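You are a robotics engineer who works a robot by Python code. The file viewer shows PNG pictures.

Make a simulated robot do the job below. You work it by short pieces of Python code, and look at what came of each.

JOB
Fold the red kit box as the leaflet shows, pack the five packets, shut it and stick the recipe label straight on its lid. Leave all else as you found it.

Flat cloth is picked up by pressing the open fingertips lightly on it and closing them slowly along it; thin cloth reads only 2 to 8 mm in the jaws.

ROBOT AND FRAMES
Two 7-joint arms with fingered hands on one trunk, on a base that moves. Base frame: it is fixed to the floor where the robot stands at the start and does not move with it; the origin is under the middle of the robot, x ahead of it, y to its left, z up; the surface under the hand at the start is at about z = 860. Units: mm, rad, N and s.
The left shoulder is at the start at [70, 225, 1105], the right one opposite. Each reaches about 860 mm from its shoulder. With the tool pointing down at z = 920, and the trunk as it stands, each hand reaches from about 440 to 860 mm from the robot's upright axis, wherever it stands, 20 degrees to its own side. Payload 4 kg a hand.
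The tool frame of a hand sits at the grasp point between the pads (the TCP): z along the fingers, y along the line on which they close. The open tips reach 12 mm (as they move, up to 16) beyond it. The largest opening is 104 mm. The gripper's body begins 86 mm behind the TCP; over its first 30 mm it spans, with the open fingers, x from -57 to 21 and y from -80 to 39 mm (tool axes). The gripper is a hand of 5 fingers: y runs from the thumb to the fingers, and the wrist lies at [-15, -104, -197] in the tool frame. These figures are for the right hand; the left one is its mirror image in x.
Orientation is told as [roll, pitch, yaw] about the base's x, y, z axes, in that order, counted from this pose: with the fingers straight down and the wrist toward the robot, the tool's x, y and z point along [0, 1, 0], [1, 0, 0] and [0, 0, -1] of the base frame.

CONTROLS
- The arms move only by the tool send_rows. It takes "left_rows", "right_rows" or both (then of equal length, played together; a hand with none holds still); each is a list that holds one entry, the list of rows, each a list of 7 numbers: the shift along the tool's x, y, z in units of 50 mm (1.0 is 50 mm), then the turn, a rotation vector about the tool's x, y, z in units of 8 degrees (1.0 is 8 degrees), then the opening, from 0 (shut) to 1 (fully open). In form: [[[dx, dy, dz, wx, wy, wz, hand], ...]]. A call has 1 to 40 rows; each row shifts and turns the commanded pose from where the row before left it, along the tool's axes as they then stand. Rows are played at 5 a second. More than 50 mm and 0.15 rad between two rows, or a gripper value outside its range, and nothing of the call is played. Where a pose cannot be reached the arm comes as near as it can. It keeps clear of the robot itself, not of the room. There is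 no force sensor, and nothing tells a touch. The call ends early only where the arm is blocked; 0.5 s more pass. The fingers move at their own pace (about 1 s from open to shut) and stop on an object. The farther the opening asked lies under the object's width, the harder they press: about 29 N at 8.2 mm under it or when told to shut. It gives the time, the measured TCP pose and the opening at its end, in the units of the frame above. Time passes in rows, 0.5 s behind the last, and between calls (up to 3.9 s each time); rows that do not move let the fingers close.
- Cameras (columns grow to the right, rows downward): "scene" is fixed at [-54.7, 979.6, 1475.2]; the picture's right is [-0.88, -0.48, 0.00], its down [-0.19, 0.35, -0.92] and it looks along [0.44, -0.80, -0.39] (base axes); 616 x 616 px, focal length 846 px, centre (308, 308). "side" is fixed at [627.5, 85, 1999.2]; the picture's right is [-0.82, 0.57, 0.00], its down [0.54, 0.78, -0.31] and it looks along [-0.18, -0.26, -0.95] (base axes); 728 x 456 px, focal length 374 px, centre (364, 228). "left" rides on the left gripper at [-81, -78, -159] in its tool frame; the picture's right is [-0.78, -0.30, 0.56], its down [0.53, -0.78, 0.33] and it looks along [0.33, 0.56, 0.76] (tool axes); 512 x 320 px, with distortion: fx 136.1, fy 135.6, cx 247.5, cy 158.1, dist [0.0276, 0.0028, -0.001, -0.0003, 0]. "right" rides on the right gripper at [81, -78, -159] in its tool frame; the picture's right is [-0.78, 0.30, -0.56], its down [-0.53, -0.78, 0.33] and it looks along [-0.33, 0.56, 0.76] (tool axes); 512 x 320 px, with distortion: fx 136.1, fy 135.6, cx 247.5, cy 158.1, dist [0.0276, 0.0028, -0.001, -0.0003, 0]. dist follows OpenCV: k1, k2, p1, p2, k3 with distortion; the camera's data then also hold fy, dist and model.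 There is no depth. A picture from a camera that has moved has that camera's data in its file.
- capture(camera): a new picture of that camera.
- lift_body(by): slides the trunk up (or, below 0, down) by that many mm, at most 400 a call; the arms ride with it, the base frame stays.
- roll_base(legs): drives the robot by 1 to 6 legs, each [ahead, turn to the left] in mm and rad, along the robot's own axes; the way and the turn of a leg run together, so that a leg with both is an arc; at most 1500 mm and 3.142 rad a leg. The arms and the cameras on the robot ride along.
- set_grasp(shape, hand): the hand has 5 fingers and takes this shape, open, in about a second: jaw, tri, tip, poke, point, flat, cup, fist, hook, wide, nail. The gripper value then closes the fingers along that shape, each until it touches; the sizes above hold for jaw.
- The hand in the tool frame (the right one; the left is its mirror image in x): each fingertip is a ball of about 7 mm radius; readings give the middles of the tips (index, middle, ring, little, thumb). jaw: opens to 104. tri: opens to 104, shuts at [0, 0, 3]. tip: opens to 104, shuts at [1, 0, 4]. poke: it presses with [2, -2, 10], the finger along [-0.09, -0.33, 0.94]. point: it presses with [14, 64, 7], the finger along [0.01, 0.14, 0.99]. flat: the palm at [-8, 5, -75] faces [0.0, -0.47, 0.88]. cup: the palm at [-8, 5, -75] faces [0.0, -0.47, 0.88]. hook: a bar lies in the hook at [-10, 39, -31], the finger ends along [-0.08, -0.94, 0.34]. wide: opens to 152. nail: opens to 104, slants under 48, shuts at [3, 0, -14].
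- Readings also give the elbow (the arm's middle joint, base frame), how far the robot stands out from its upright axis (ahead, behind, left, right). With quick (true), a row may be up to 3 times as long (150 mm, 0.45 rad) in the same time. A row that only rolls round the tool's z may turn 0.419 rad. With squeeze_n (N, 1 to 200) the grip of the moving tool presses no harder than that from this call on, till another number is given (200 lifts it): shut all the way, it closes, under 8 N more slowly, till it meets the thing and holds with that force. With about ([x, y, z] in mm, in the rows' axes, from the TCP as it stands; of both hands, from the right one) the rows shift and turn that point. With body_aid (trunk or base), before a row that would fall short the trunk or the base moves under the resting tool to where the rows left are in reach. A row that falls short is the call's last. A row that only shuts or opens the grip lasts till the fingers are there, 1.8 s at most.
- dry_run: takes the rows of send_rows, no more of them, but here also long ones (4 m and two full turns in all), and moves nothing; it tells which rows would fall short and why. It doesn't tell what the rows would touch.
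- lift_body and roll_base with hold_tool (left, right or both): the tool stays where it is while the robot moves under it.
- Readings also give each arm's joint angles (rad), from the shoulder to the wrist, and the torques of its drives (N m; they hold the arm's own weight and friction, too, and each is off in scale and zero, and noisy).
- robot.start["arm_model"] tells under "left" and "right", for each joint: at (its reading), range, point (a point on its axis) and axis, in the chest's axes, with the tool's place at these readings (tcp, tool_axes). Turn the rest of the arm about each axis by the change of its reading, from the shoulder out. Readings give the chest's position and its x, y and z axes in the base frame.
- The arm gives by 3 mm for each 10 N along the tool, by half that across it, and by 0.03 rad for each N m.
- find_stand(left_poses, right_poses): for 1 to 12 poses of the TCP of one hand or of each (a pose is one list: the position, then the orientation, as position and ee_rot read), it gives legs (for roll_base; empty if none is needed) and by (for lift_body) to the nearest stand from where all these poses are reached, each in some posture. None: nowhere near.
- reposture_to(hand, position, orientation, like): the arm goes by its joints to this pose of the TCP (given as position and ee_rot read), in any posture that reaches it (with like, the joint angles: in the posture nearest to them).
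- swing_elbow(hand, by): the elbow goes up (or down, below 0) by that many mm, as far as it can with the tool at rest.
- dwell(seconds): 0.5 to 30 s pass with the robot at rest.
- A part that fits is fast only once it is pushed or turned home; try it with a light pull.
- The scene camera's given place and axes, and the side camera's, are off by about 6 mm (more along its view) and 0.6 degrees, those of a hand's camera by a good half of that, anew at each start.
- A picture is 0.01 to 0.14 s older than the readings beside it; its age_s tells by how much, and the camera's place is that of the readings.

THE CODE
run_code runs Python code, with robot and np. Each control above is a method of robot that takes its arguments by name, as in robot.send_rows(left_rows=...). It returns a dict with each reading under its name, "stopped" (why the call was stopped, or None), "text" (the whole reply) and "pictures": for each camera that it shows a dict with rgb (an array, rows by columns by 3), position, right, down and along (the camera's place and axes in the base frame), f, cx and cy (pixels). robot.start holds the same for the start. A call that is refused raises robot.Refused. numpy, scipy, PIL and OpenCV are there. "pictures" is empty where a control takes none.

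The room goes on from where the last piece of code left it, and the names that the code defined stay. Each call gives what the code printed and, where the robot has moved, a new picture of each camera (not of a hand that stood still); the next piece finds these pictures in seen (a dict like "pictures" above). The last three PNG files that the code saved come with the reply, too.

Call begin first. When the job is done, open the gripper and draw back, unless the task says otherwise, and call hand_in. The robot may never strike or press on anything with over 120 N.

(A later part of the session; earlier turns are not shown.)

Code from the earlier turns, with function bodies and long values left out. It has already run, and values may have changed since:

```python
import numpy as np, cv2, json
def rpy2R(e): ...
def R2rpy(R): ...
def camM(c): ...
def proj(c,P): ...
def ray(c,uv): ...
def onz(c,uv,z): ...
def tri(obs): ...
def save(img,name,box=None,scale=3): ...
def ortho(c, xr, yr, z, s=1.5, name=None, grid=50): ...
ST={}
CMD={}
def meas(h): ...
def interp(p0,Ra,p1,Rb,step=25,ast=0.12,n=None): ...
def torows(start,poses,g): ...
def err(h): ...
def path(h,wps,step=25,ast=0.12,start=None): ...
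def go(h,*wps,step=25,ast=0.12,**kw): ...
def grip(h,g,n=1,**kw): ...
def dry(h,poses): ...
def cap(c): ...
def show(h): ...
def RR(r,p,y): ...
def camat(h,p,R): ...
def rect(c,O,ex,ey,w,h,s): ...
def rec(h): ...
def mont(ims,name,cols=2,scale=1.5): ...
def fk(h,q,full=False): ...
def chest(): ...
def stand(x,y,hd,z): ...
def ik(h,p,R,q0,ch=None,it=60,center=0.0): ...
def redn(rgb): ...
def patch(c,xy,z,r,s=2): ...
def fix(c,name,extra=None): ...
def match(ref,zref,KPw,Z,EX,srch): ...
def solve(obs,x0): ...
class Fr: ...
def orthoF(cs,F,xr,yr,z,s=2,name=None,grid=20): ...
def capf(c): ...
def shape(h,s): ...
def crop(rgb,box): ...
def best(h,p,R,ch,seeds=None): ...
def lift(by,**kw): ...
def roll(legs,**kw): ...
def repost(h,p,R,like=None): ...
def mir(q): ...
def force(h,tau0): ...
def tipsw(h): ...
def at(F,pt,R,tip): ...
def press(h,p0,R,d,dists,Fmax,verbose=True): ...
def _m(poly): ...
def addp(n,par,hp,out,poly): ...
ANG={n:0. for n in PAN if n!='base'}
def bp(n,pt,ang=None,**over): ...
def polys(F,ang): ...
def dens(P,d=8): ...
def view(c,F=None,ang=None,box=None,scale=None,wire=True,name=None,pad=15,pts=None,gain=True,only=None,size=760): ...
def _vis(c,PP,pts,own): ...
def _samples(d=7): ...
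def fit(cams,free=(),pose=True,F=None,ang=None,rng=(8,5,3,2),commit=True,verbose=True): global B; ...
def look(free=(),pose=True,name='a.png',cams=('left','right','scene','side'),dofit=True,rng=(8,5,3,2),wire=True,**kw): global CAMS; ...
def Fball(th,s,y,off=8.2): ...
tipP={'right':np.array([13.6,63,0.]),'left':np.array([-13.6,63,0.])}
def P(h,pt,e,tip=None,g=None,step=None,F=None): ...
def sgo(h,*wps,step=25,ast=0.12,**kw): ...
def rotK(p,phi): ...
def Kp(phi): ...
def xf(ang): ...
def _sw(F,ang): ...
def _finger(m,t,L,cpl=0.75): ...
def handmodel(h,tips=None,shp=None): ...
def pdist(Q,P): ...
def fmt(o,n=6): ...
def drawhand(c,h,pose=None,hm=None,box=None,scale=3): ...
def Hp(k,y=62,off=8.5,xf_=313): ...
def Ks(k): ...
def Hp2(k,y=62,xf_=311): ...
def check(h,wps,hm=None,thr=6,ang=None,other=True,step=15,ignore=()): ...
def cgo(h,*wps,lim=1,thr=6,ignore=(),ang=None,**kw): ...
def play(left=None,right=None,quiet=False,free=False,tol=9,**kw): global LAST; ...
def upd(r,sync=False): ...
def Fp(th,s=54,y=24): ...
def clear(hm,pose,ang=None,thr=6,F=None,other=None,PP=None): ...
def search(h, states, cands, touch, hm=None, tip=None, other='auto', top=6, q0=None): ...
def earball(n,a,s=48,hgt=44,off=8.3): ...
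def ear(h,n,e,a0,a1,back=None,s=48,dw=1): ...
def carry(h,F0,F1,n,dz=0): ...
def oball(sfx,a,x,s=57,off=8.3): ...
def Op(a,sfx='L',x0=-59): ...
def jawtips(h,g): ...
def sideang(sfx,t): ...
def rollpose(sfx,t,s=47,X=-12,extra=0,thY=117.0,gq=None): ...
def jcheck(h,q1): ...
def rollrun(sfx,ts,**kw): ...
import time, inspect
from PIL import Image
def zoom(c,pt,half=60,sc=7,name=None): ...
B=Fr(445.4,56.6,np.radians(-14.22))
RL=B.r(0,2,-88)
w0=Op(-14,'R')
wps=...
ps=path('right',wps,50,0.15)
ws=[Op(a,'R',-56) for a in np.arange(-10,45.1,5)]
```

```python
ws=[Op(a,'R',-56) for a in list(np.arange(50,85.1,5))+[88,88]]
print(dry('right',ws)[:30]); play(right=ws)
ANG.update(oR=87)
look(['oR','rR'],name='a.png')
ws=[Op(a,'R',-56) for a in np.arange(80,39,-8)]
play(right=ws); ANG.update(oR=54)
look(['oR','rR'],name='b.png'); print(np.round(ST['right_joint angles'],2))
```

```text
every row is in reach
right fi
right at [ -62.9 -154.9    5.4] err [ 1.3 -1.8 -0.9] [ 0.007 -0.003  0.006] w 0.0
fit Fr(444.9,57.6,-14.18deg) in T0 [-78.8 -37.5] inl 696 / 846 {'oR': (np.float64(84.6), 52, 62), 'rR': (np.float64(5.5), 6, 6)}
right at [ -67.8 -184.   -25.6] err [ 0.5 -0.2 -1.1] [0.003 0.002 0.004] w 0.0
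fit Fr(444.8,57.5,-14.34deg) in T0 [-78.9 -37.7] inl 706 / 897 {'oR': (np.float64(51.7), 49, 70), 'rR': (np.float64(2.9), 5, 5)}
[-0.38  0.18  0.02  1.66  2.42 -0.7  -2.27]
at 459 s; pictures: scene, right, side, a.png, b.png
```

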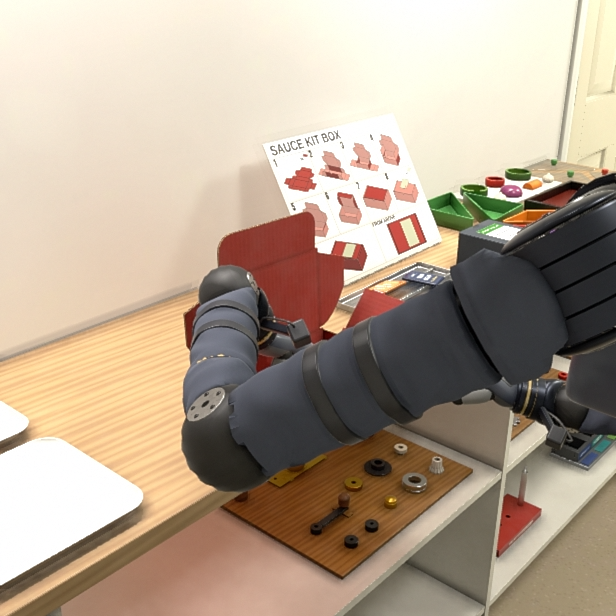

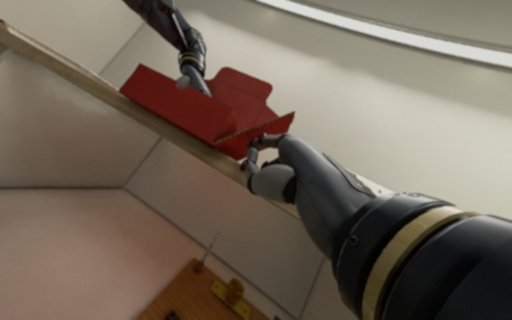

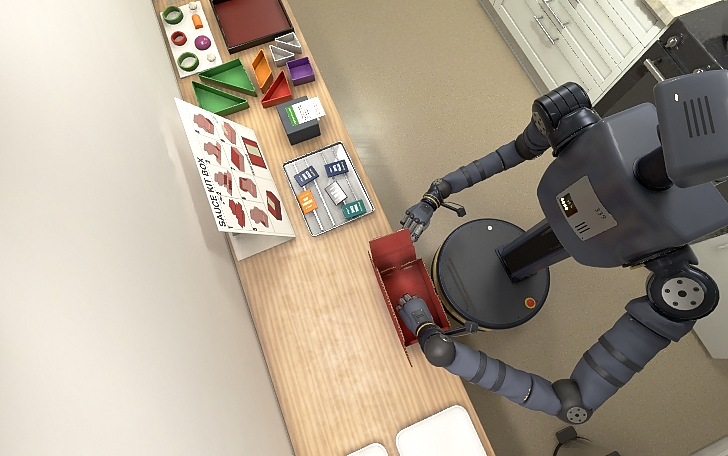

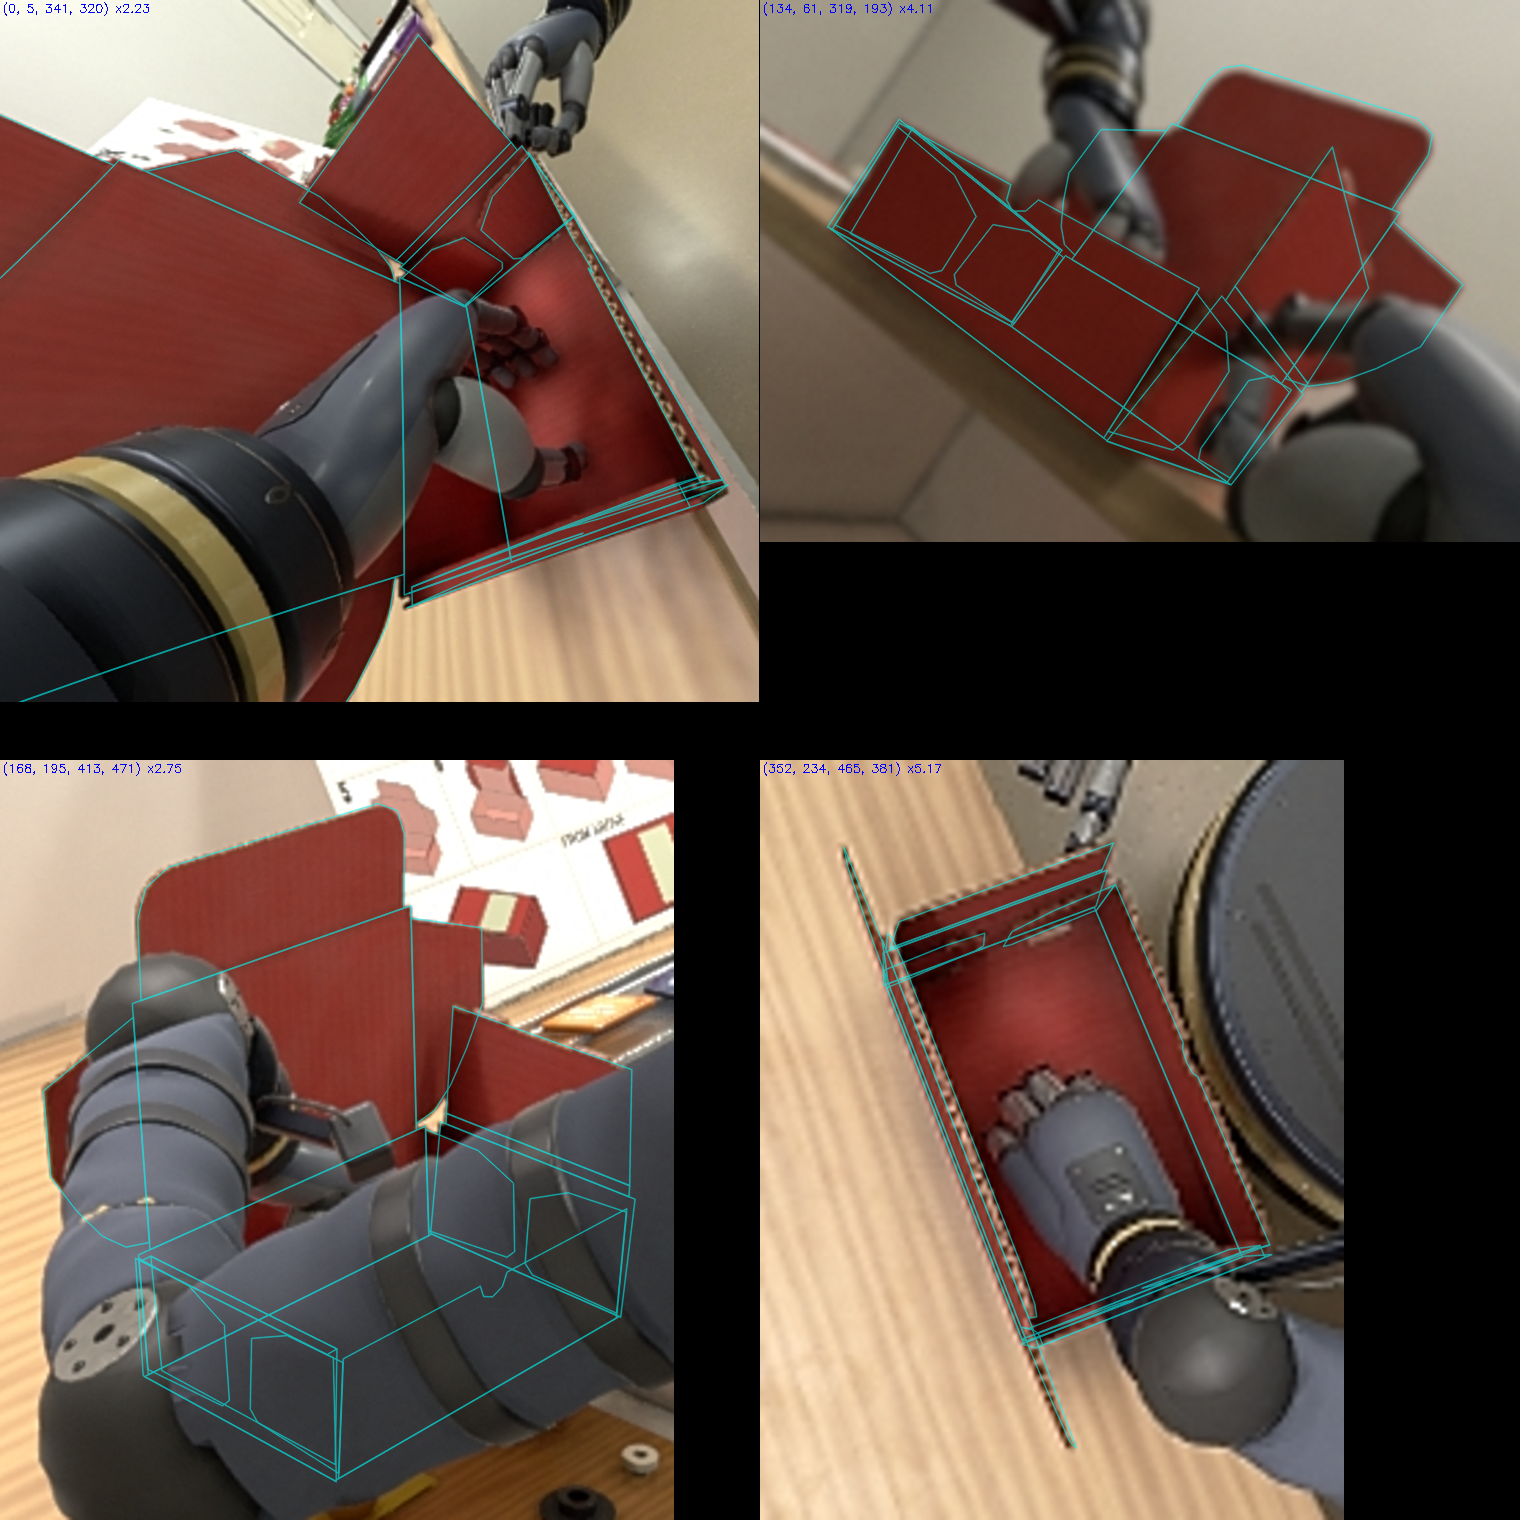

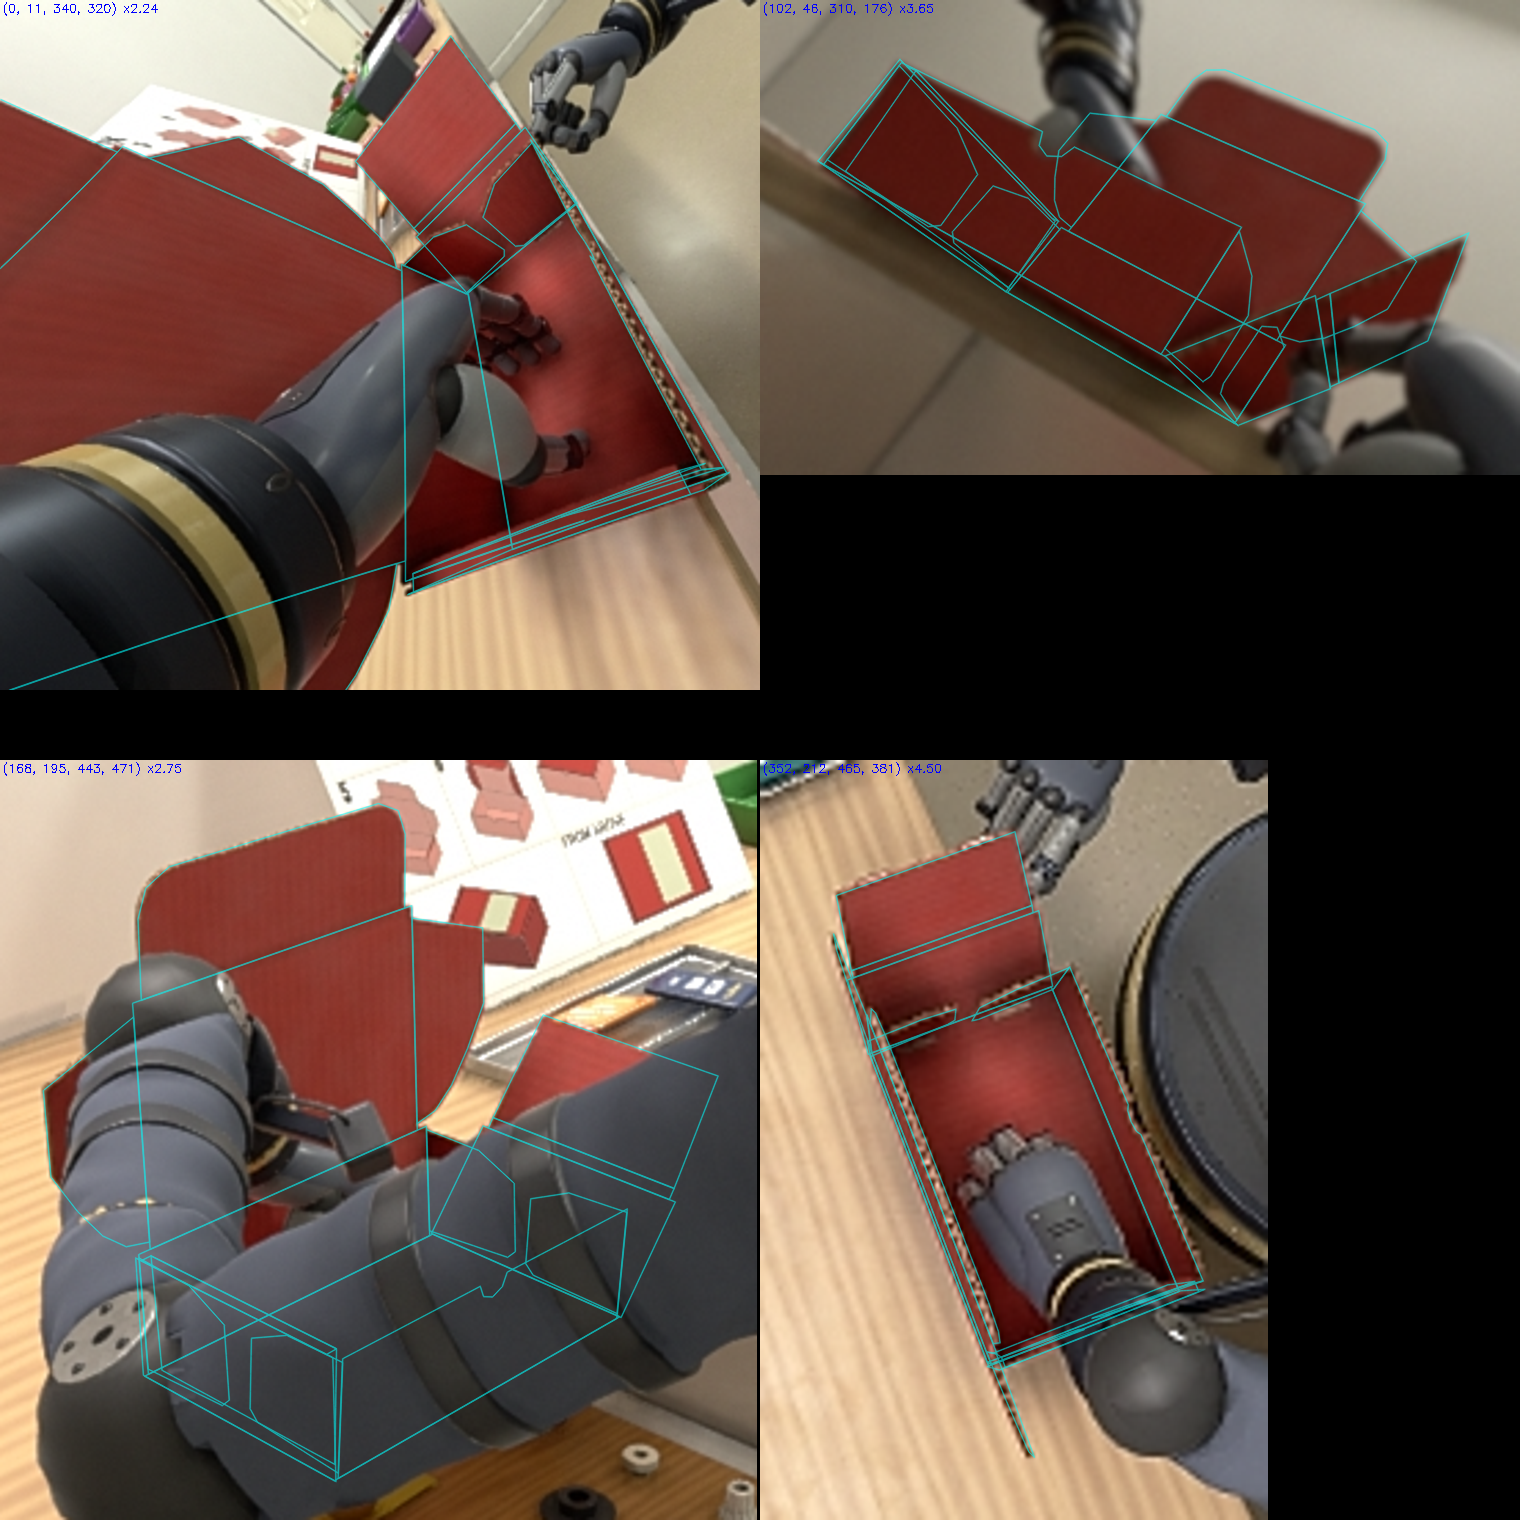

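```python
p,R=CMD['right']
sgo('right',(p+B.R@np.array([-60,-25,0]),R,1.0),(B.w([-160,-210,30]),B.r(0,-55,35),1.0),(B.w([-160,-210,140]),B.r(0,-30,55),1.0),free=True)
print(np.round(ST['right_joint angles'],2), B.b(ST['right_elbow']).round(0))
shape('right','jaw'); grip('right',0.6)
R5=B.r(0,-50,90)
wps=[(B.w([-110,-290,140]),R5,0.6),(B.w([-12,-280,105]),R5,0.6),(B.w([-12,-255,62]),R5,0.6),rollpose('R',-46)[0]]+[rollpose('R',t)[0] for t in (-20,0,30,60,90,120,150)]
ps=path('right',wps,50,0.15); print(len(ps)); print(dry('right',ps))
```

```text
right at [-158.5 -209.2  139.6] err [ 1.5  0.8 -0.4] [-0.004 -0.001  0.003] w 0.0
[-0.79  1.3   0.31  2.46  1.53 -0.28 -0.51] [-473. -583.  319.]
right at [-159.1 -208.9  139.7] err [ 0.6  1.  -0.2] [ 0.    -0.001  0.001] w 61.2
23
every row is in reach
right fingertips at the last pose, as now bent (base frame): [[412.0, -1.0, 883.0], [429.0, -5.0, 883.0], [444.0, -8.0, 887.0], [460.0, -10.0, 899.0], [399.0, -76.0, 884.0]]
at 465 s; pictures: scene, right, side
```

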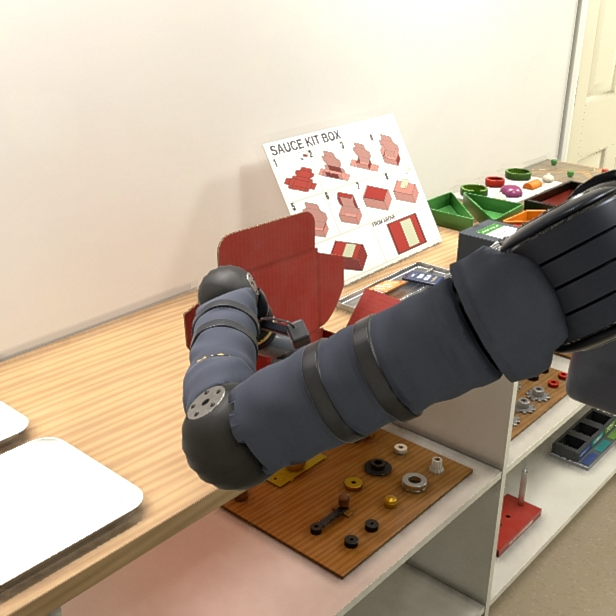

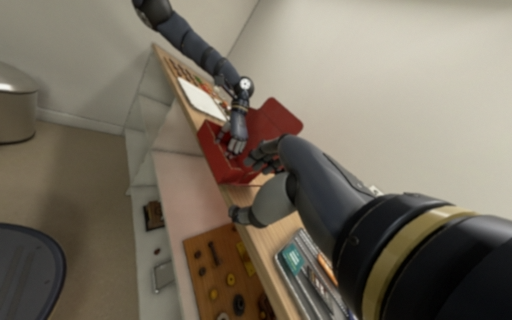

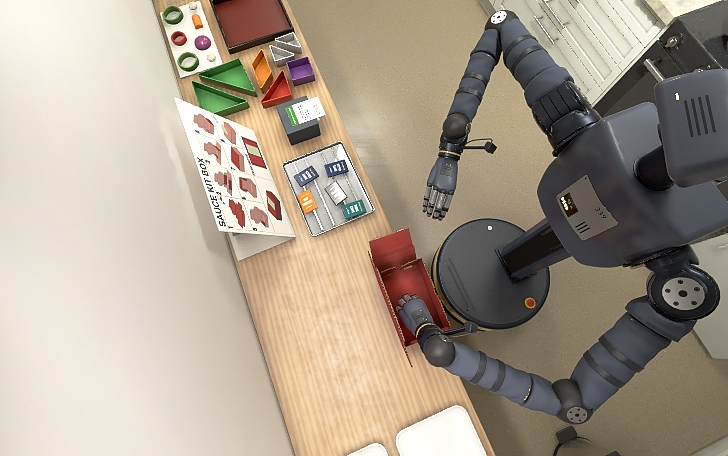

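```python
cgo('right',(B.w([-110,-290,140]),R5,0.6),(B.w([-12,-280,105]),R5,0.6),free=True)
print(np.round(ST['right_joint angles'],2), B.b(ST['right_elbow']).round(0))
print(check('right',[(B.w([-12,-255,62]),R5,0.6),rollpose('R',-48)[0]],thr=20))
for t in (-50,-48,-46,-40): 
    w,a,pit=rollpose('R',t); print(t,B.b(w[0]).round(1),w[2],a,pit)
look(['oR','rR'],name='b.png')
```

```text
right clearance: ok
right at [ -12.5 -281.2  106.9] err [-0.5 -1.3  1.9] [0.003 0.003 0.004] w 62.3
[ 0.47  0.75 -0.3   1.18  2.32 -1.6  -1.59] [-304. -479.  171.]
right clearance: th3/table:10@5 mid2/iR:14@5 mid3/iR:14@5 th2/mtray:17@3 ring2/iR:18@5 ring3/iR:18@5 th3/mtray:18@3 th2/table:19@5
10.4
-50 [ -12.  -234.    46.4] 0.6 {'oR': 40.0, 'rR': 0.0, 'iR': 0.0} -50.0
-48 [ -12.  -231.5   49.8] 0.6 {'oR': 42.0, 'rR': 0.0, 'iR': 0.0} -50.0
-46 [ -12.  -228.8   53.1] 0.6 {'oR': 44.0, 'rR': 0.0, 'iR': 0.0} -50.0
-40 [ -12.  -220.1   62.4] 0.6 {'oR': 50.0, 'rR': 0.0, 'iR': 0.0} -50.0
fit Fr(444.6,57.1,-14.32deg) in T0 [-79.  -38.1] inl 814 / 915 {'oR': (np.float64(51.6), 57, 74), 'rR': (np.float64(2.5), 6, 6)}
at 468 s; pictures: scene, right, side, b.png
```

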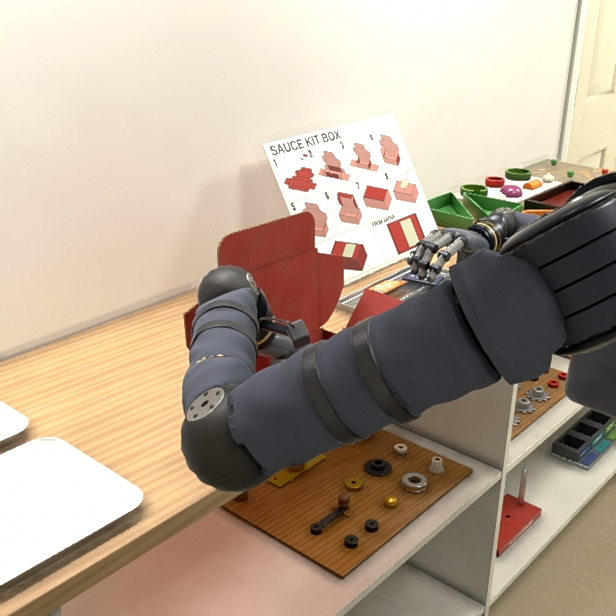

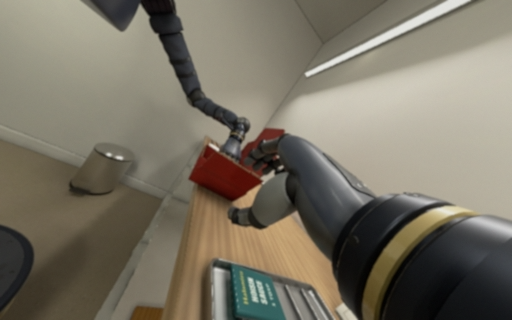

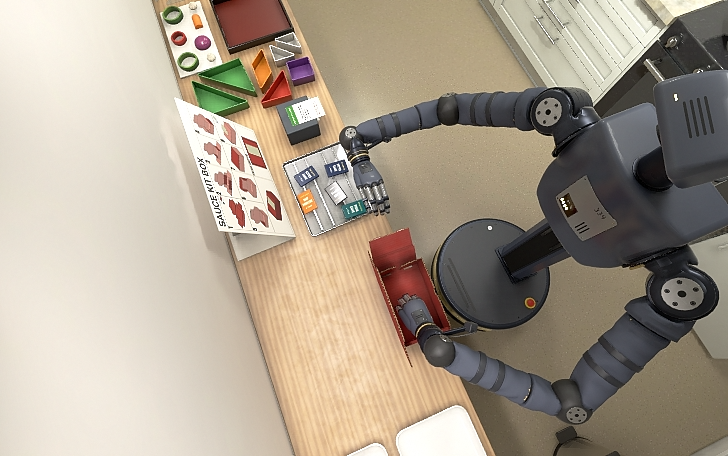

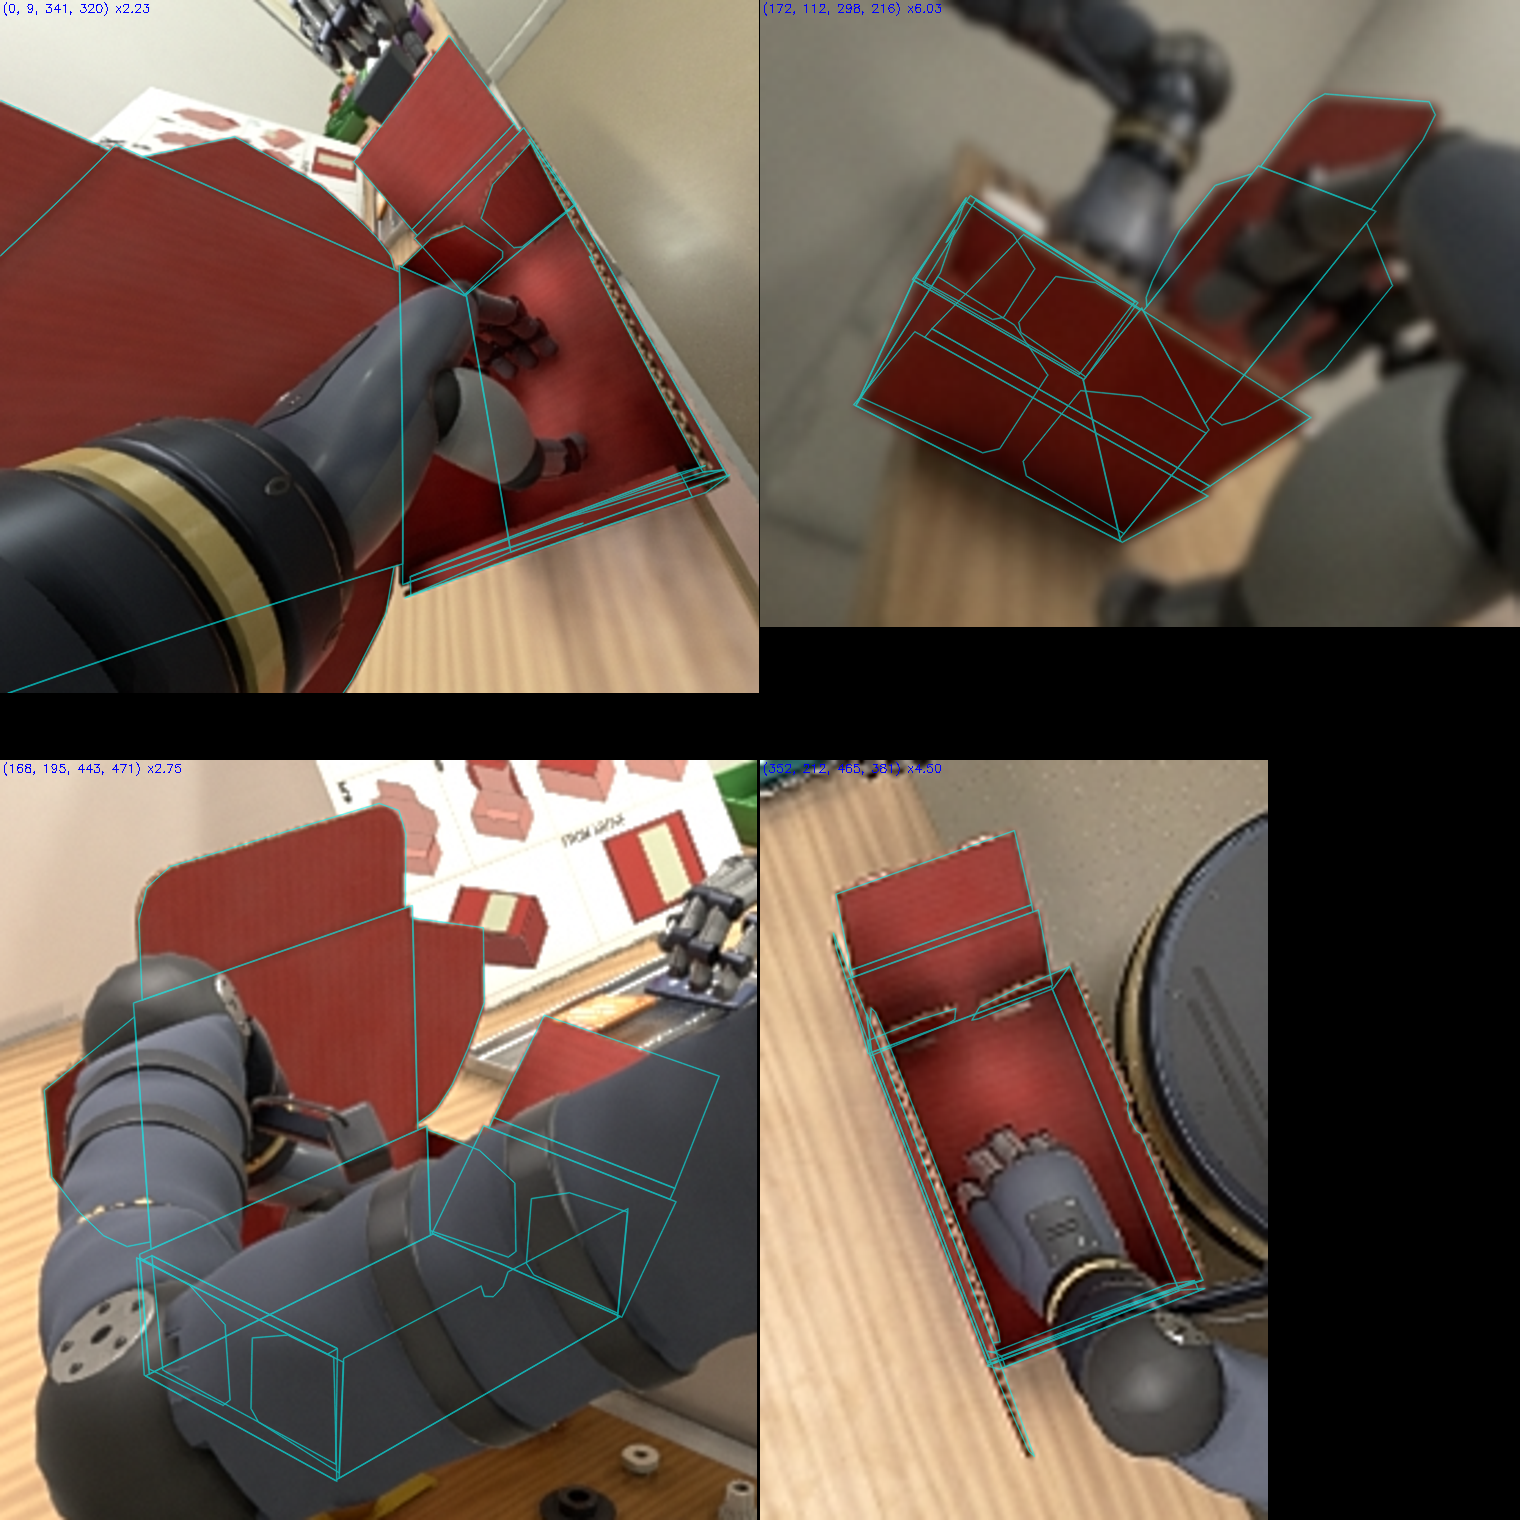

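```python
am=robot.start['arm_model']['right']
print([j['range'] for j in am['joints']] if 'joints' in am else am)
wps=[(B.w([-12,-250,68]),R5,0.6),rollpose('R',-46)[0]]+[rollpose('R',t)[0] for t in (-30,-15,0,15,30,45,60,75,90,120,150)]
ps=path('right',wps,50,0.15); print(len(ps)); print(dry('right',ps)[:60])
```

```text
{'at': [-0.31015, 1.08943, 1.20183, 2.16002, 1.44409, -1.87553, 0.1405], 'range': [[-1.15192, 2.96706], [-0.40143, 2.56563], [-2.56563, 2.56563], [0.03491, 2.51327], [-2.86234, 2.86234], [-2.00713, 2.00713], [-3.00197, 3.00197]], 'point': [[69.8, -154.8, 0.1], [69.8, -224.8, 0.1], [55.9, -312.5, -43.5], [35.1, -525.9, -131.8], [96.3, -532.2, -51.4], [217.3, -504.0, 118.9], [250.4, -504.0, 75.0]], 'axis': [[0.0, -1.0, 0.0002], [-0.9523, 0.0001, 0.3051], [-0.1412, -0.8865, -0.4407], [-0.7907, -0.1668, 0.589], [0.5737, 0.1337, 0.8081], [0.1119, -0.9901, 0.0844], [0.6019, 0.0, -0.7986]], 'slides': [False, False, False, False, False, False, False], 'tcp': [321.7, -489.0, -78.3], 'tool_axes': [[-0.0001, 1.0, -0.0001], [1.0, 0.0001, 0.0001], [0.0001, -0.0001, -1.0]]}
17
every row is in reach
right fingertips at the last pose, as
at 468 s; pictures: scene, side
```

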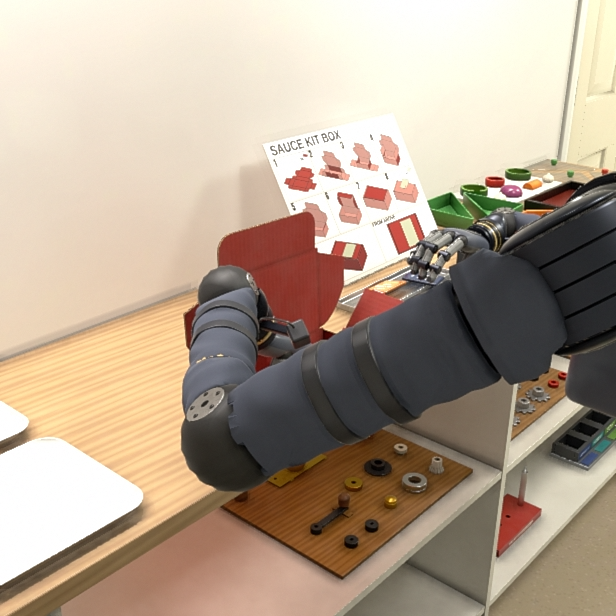

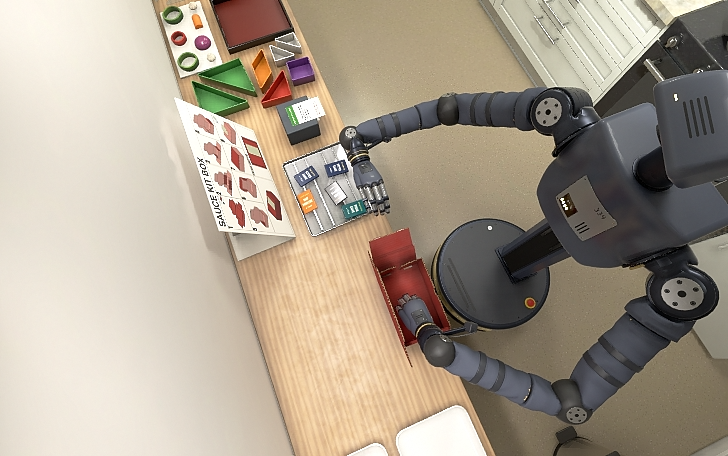

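```python
sgo('right',(B.w([-12,-250,68]),R5,0.6),rollpose('R',-46)[0],step=15)
rollrun('R',np.arange(-42,20.1,4))
look(['oR','rR','iR'],name='b.png'); print(np.round(ST['right_joint angles'],2))
```

```text
right at [ -11.4 -229.8   50.3] err [ 0.6 -1.1 -2.8] [0.002 0.004 0.003] w 62.3
right at [ -11.5 -109.    88.4] err [ 0.4 -1.7 -0.4] [0.001 0.    0.001] w 61.9
fit Fr(444.8,55.4,-13.93deg) in T0 [-78.5 -39.8] inl 625 / 775 {'oR': (np.float64(90.1), 56, 66), 'rR': (np.float64(25.0), 5, 5), 'iR': (np.float64(18.5), 93, 104)}
[ 0.45  0.53 -0.45  1.41  2.14 -1.24 -1.48]
at 473 s; pictures: scene, right, side, b.png
```

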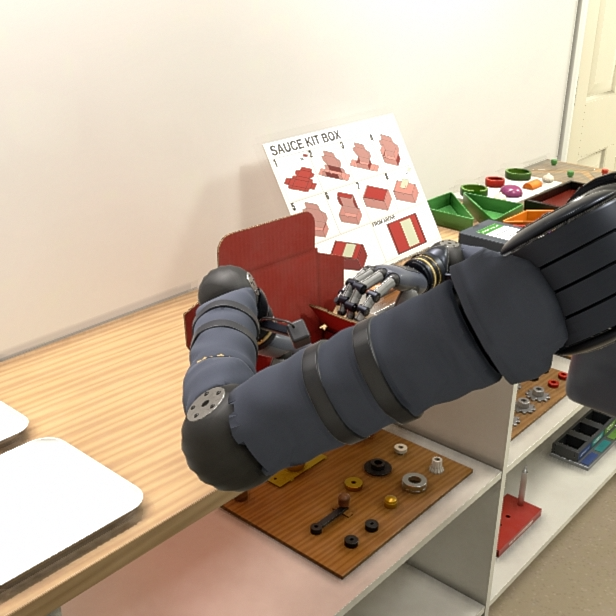

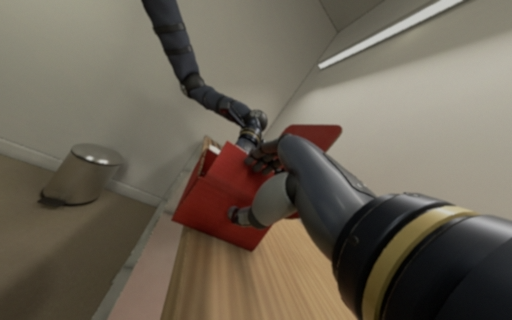

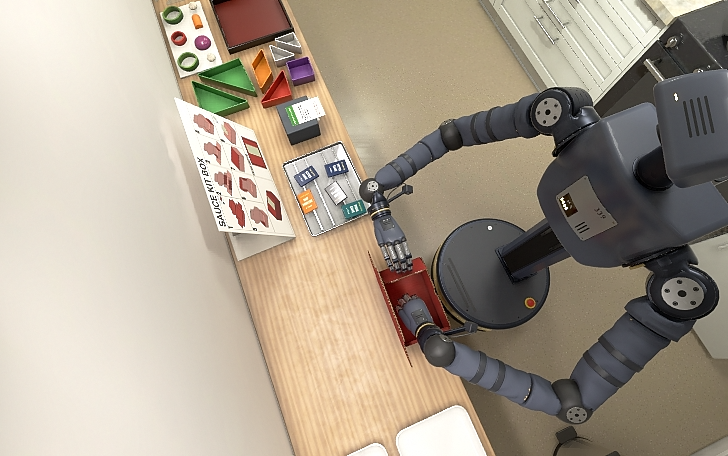

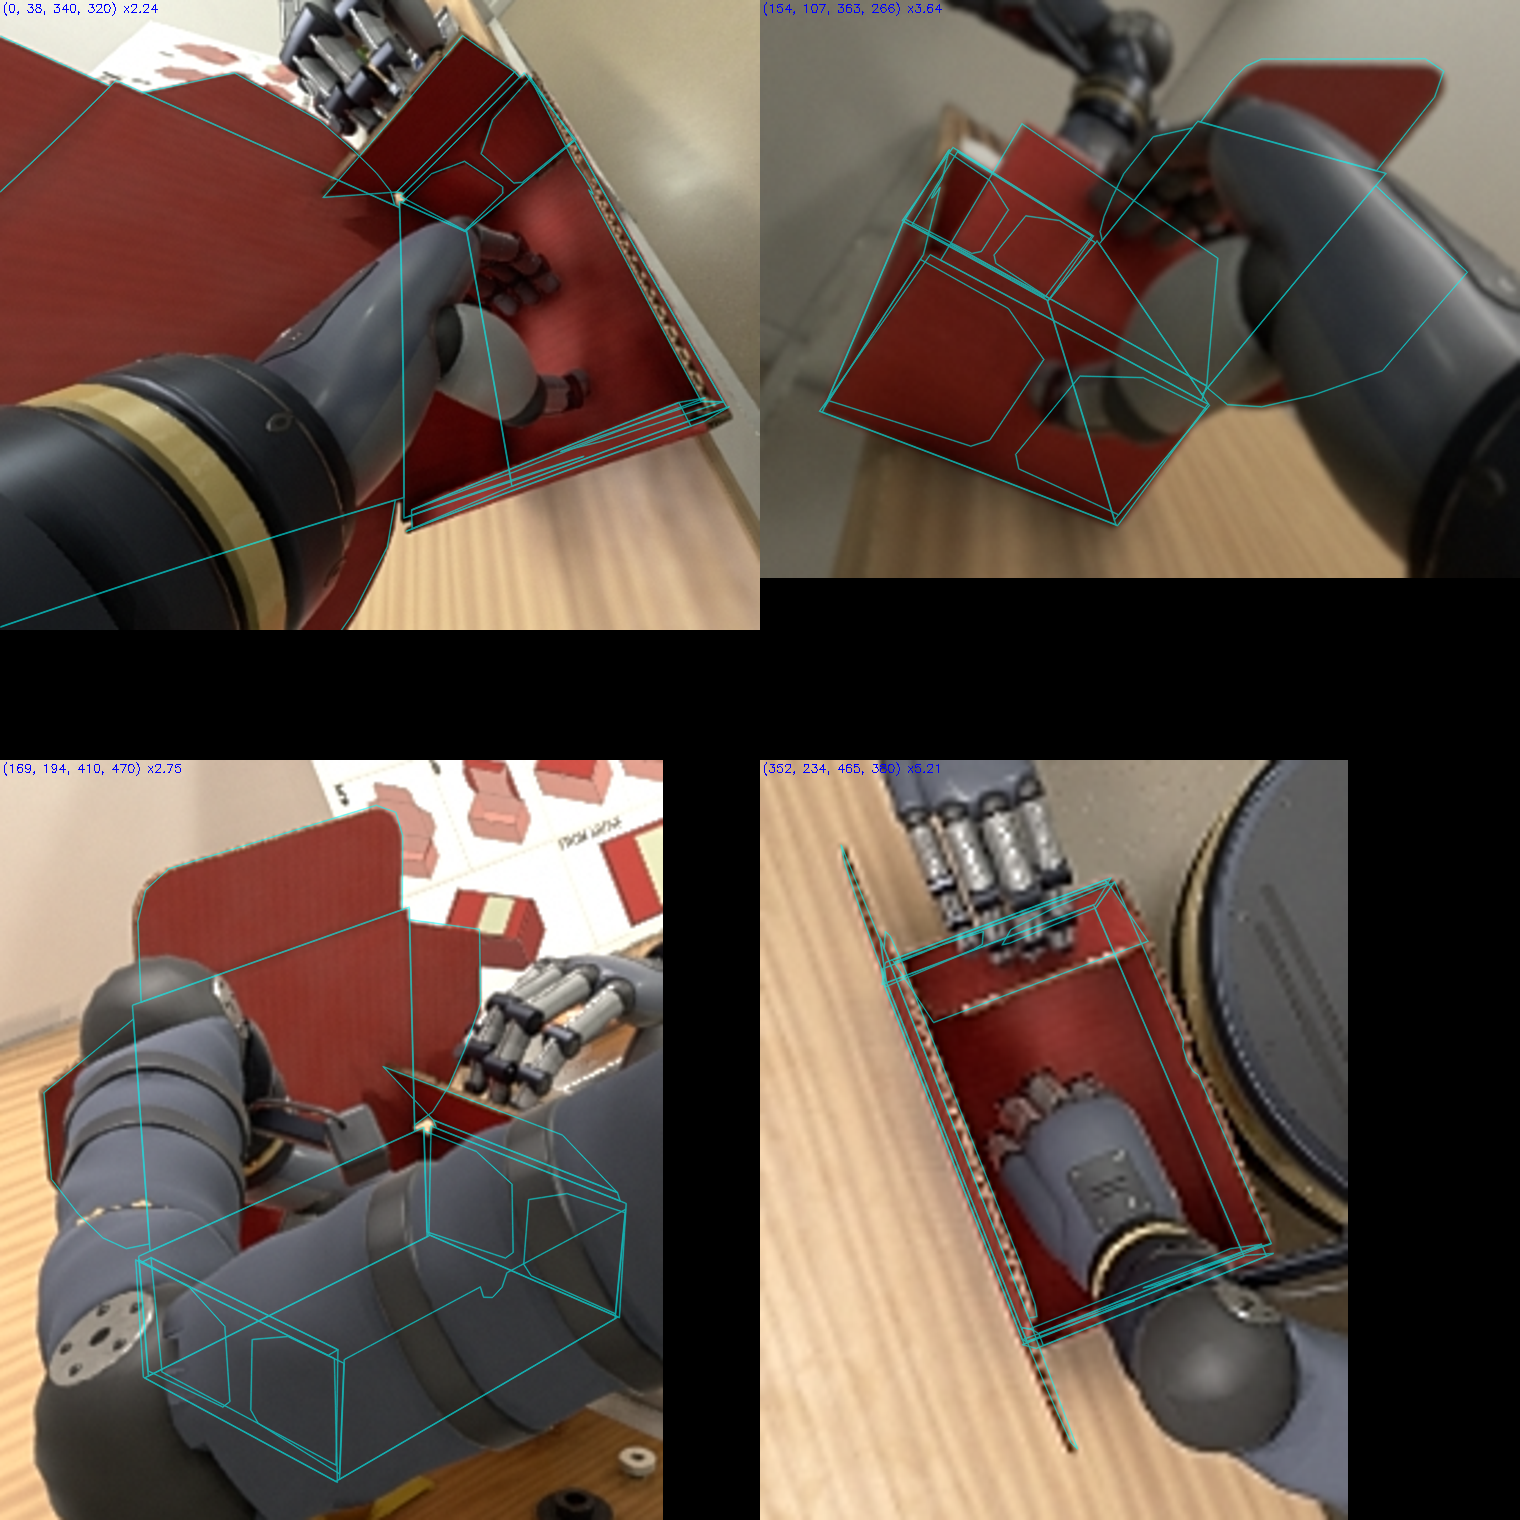

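```python
B=Fr(444.7,56.6,np.radians(-14.2))
rollrun('R',np.arange(25,75.1,5))
look(['oR','rR','iR'],name='b.png'); print(np.round(ST['right_joint angles'],2))
```

```text
right at [-10.9 -88.6  63.5] err [ 1.1 -0.7  0.1] [ 0.001  0.    -0.001] w 54.4
fit Fr(444.9,56.1,-14.18deg) in T0 [-78.5 -39. ] inl 580 / 733 {'oR': (np.float64(90.5), 41, 57), 'rR': (np.float64(97.3), 21, 24), 'iR': (np.float64(0.3), 58, 76)}
[ 0.64  0.6  -0.72  1.56  1.75 -1.13 -1.11]
at 476 s; pictures: scene, right, side, b.png
```

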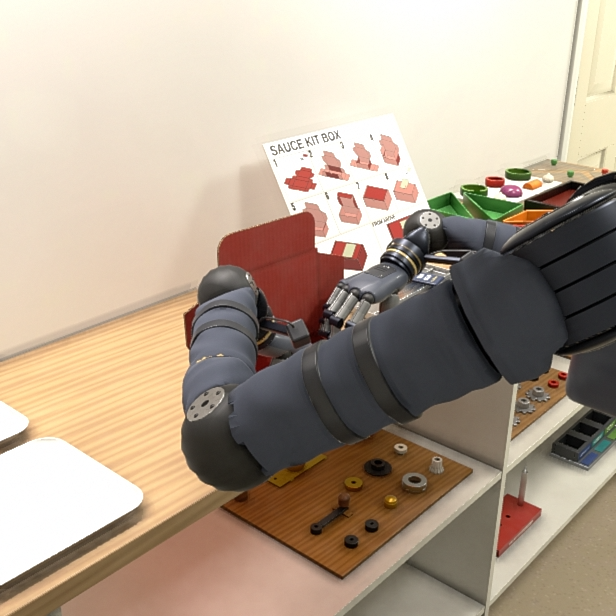

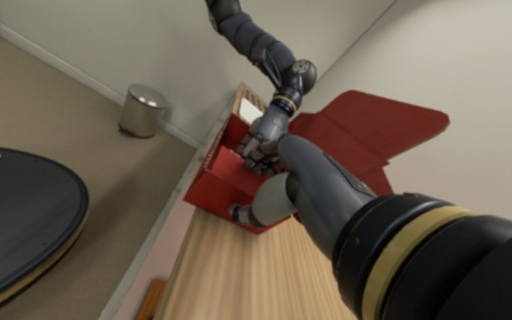

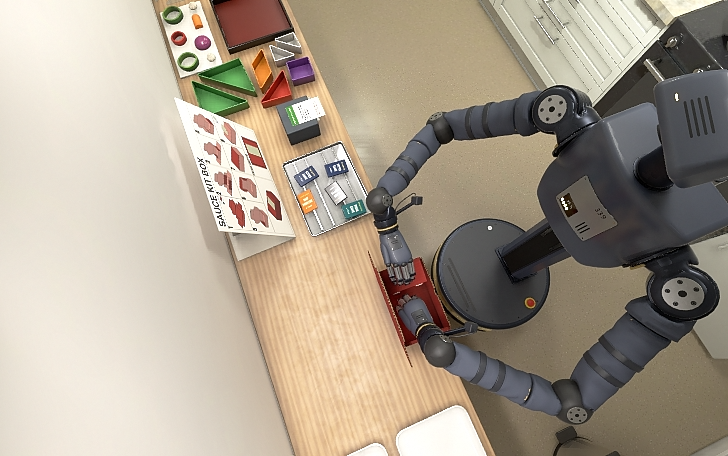

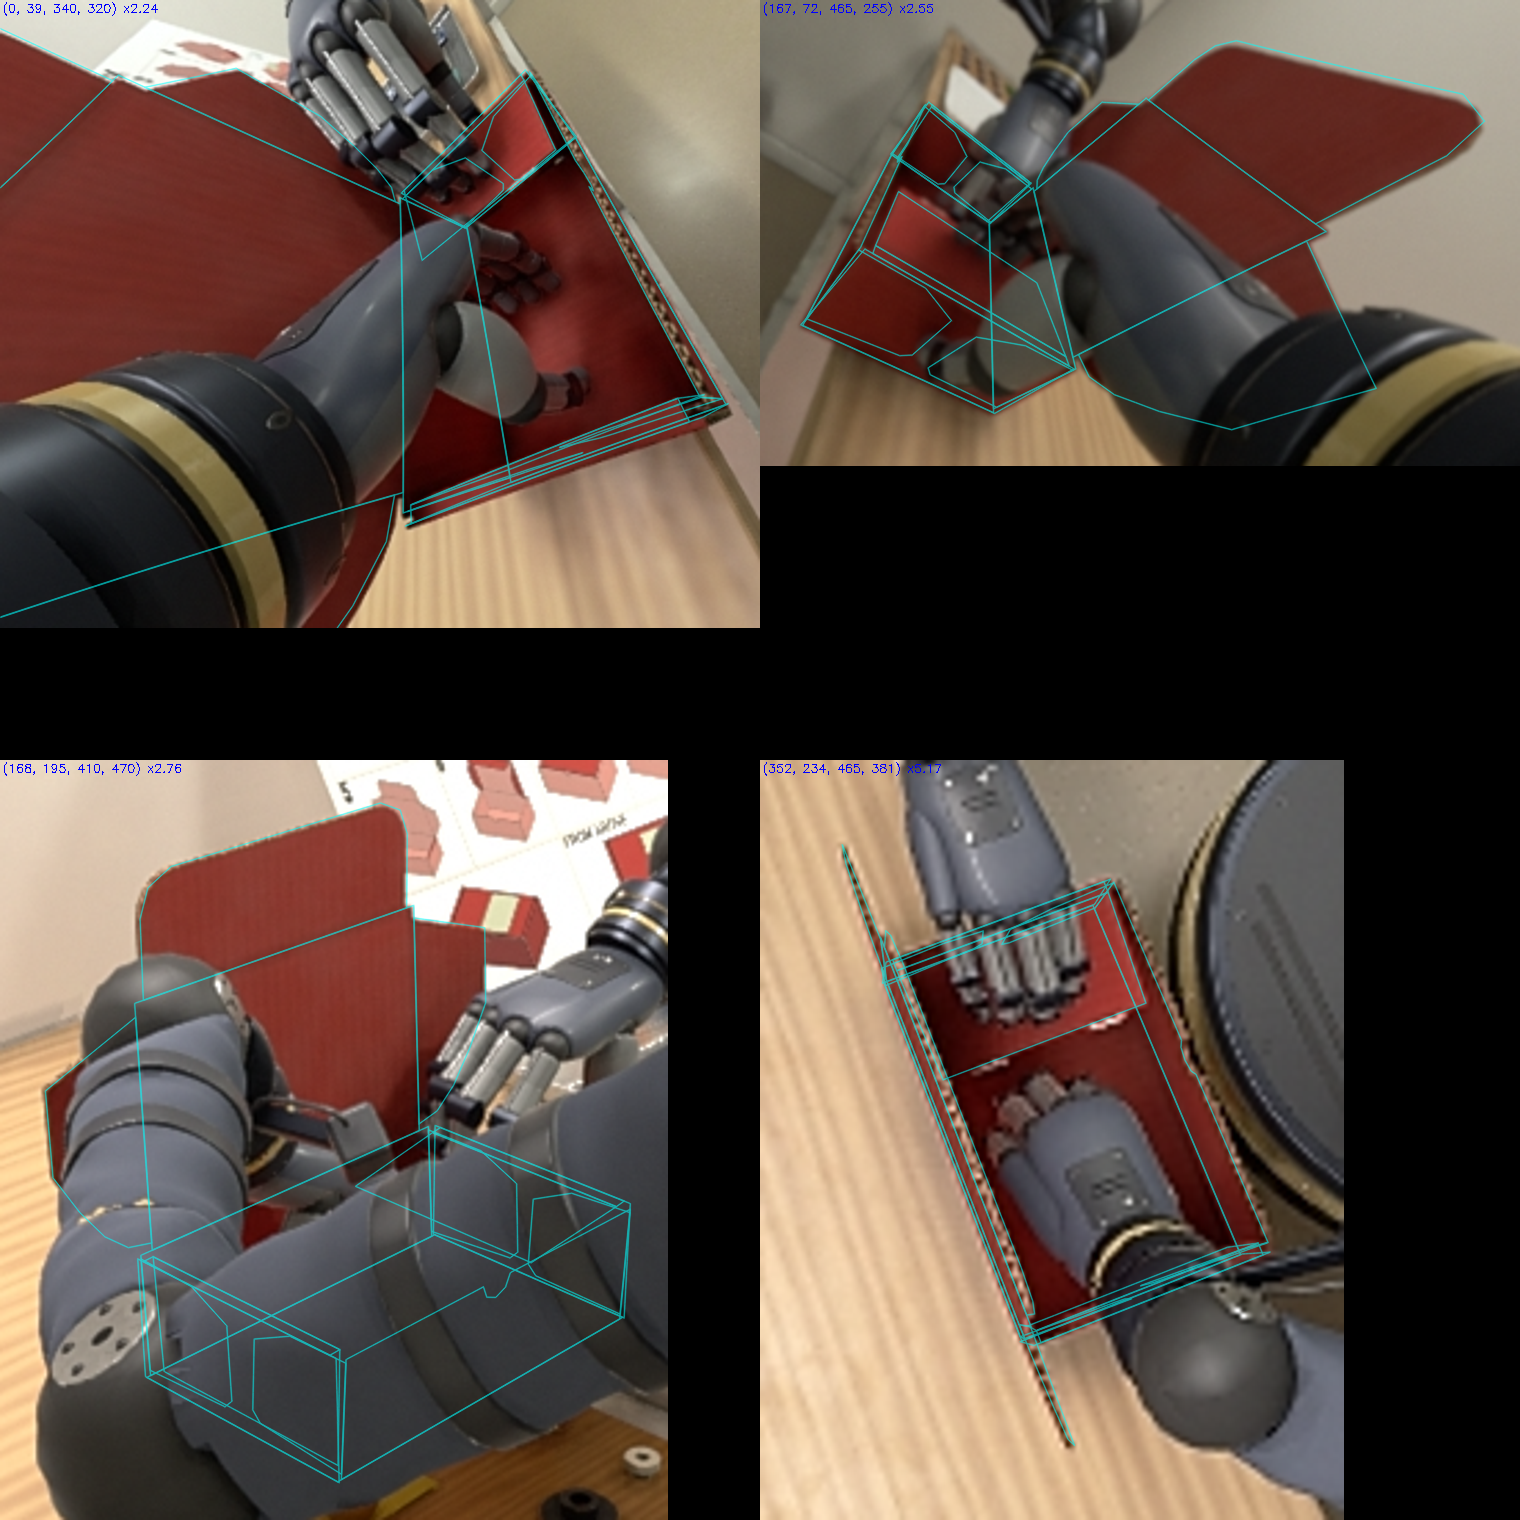

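```python
rollrun('R',np.arange(80,125.1,5))
R=B.r(0,0,90)
out=[(B.w([-12,-y,z]),R,g) for y,z,g in [(95.6,36.5,0.27),(97.4,35.5,0.235),(99.2,35,0.2),(101.5,35,0.16),(103,35,0.12),(104.5,35,0.08),(105,35,0.08),(105,35,0.08)]]
play(right=out)
print([B.b(t).round(1) for t in tipsw('right')])
ANG.update(oR=89,rR=90,iR=90)
look([],name='b.png',dofit=False)
a=zoom(CAMS['left'],B.w([0,-100,35]),50,8); b=zoom(CAMS['right'],B.w([-10,-100,35]),50,8)
Image.fromarray(np.hstack([a,b])).save('a.png')
```

```text
right at [-10.2 -93.8  39.3] err [1.8 0.2 0.8] [ 0.002 -0.004 -0.002] w 33.7
right at [ -11.  -102.    36.1] err [1.  3.  1.1] [ 0.005 -0.006  0.001] w 20.3
[array([-16.8, -84. ,  32.1]), array([ -0.3, -82.6,  33.6]), array([ 16.2, -83.4,  36.4]), array([ 31.2, -87.7,  48.1]), array([ -11.1, -114.1,   34.7])]
at 480 s; pictures: scene, right, side, b.png, a.png
```

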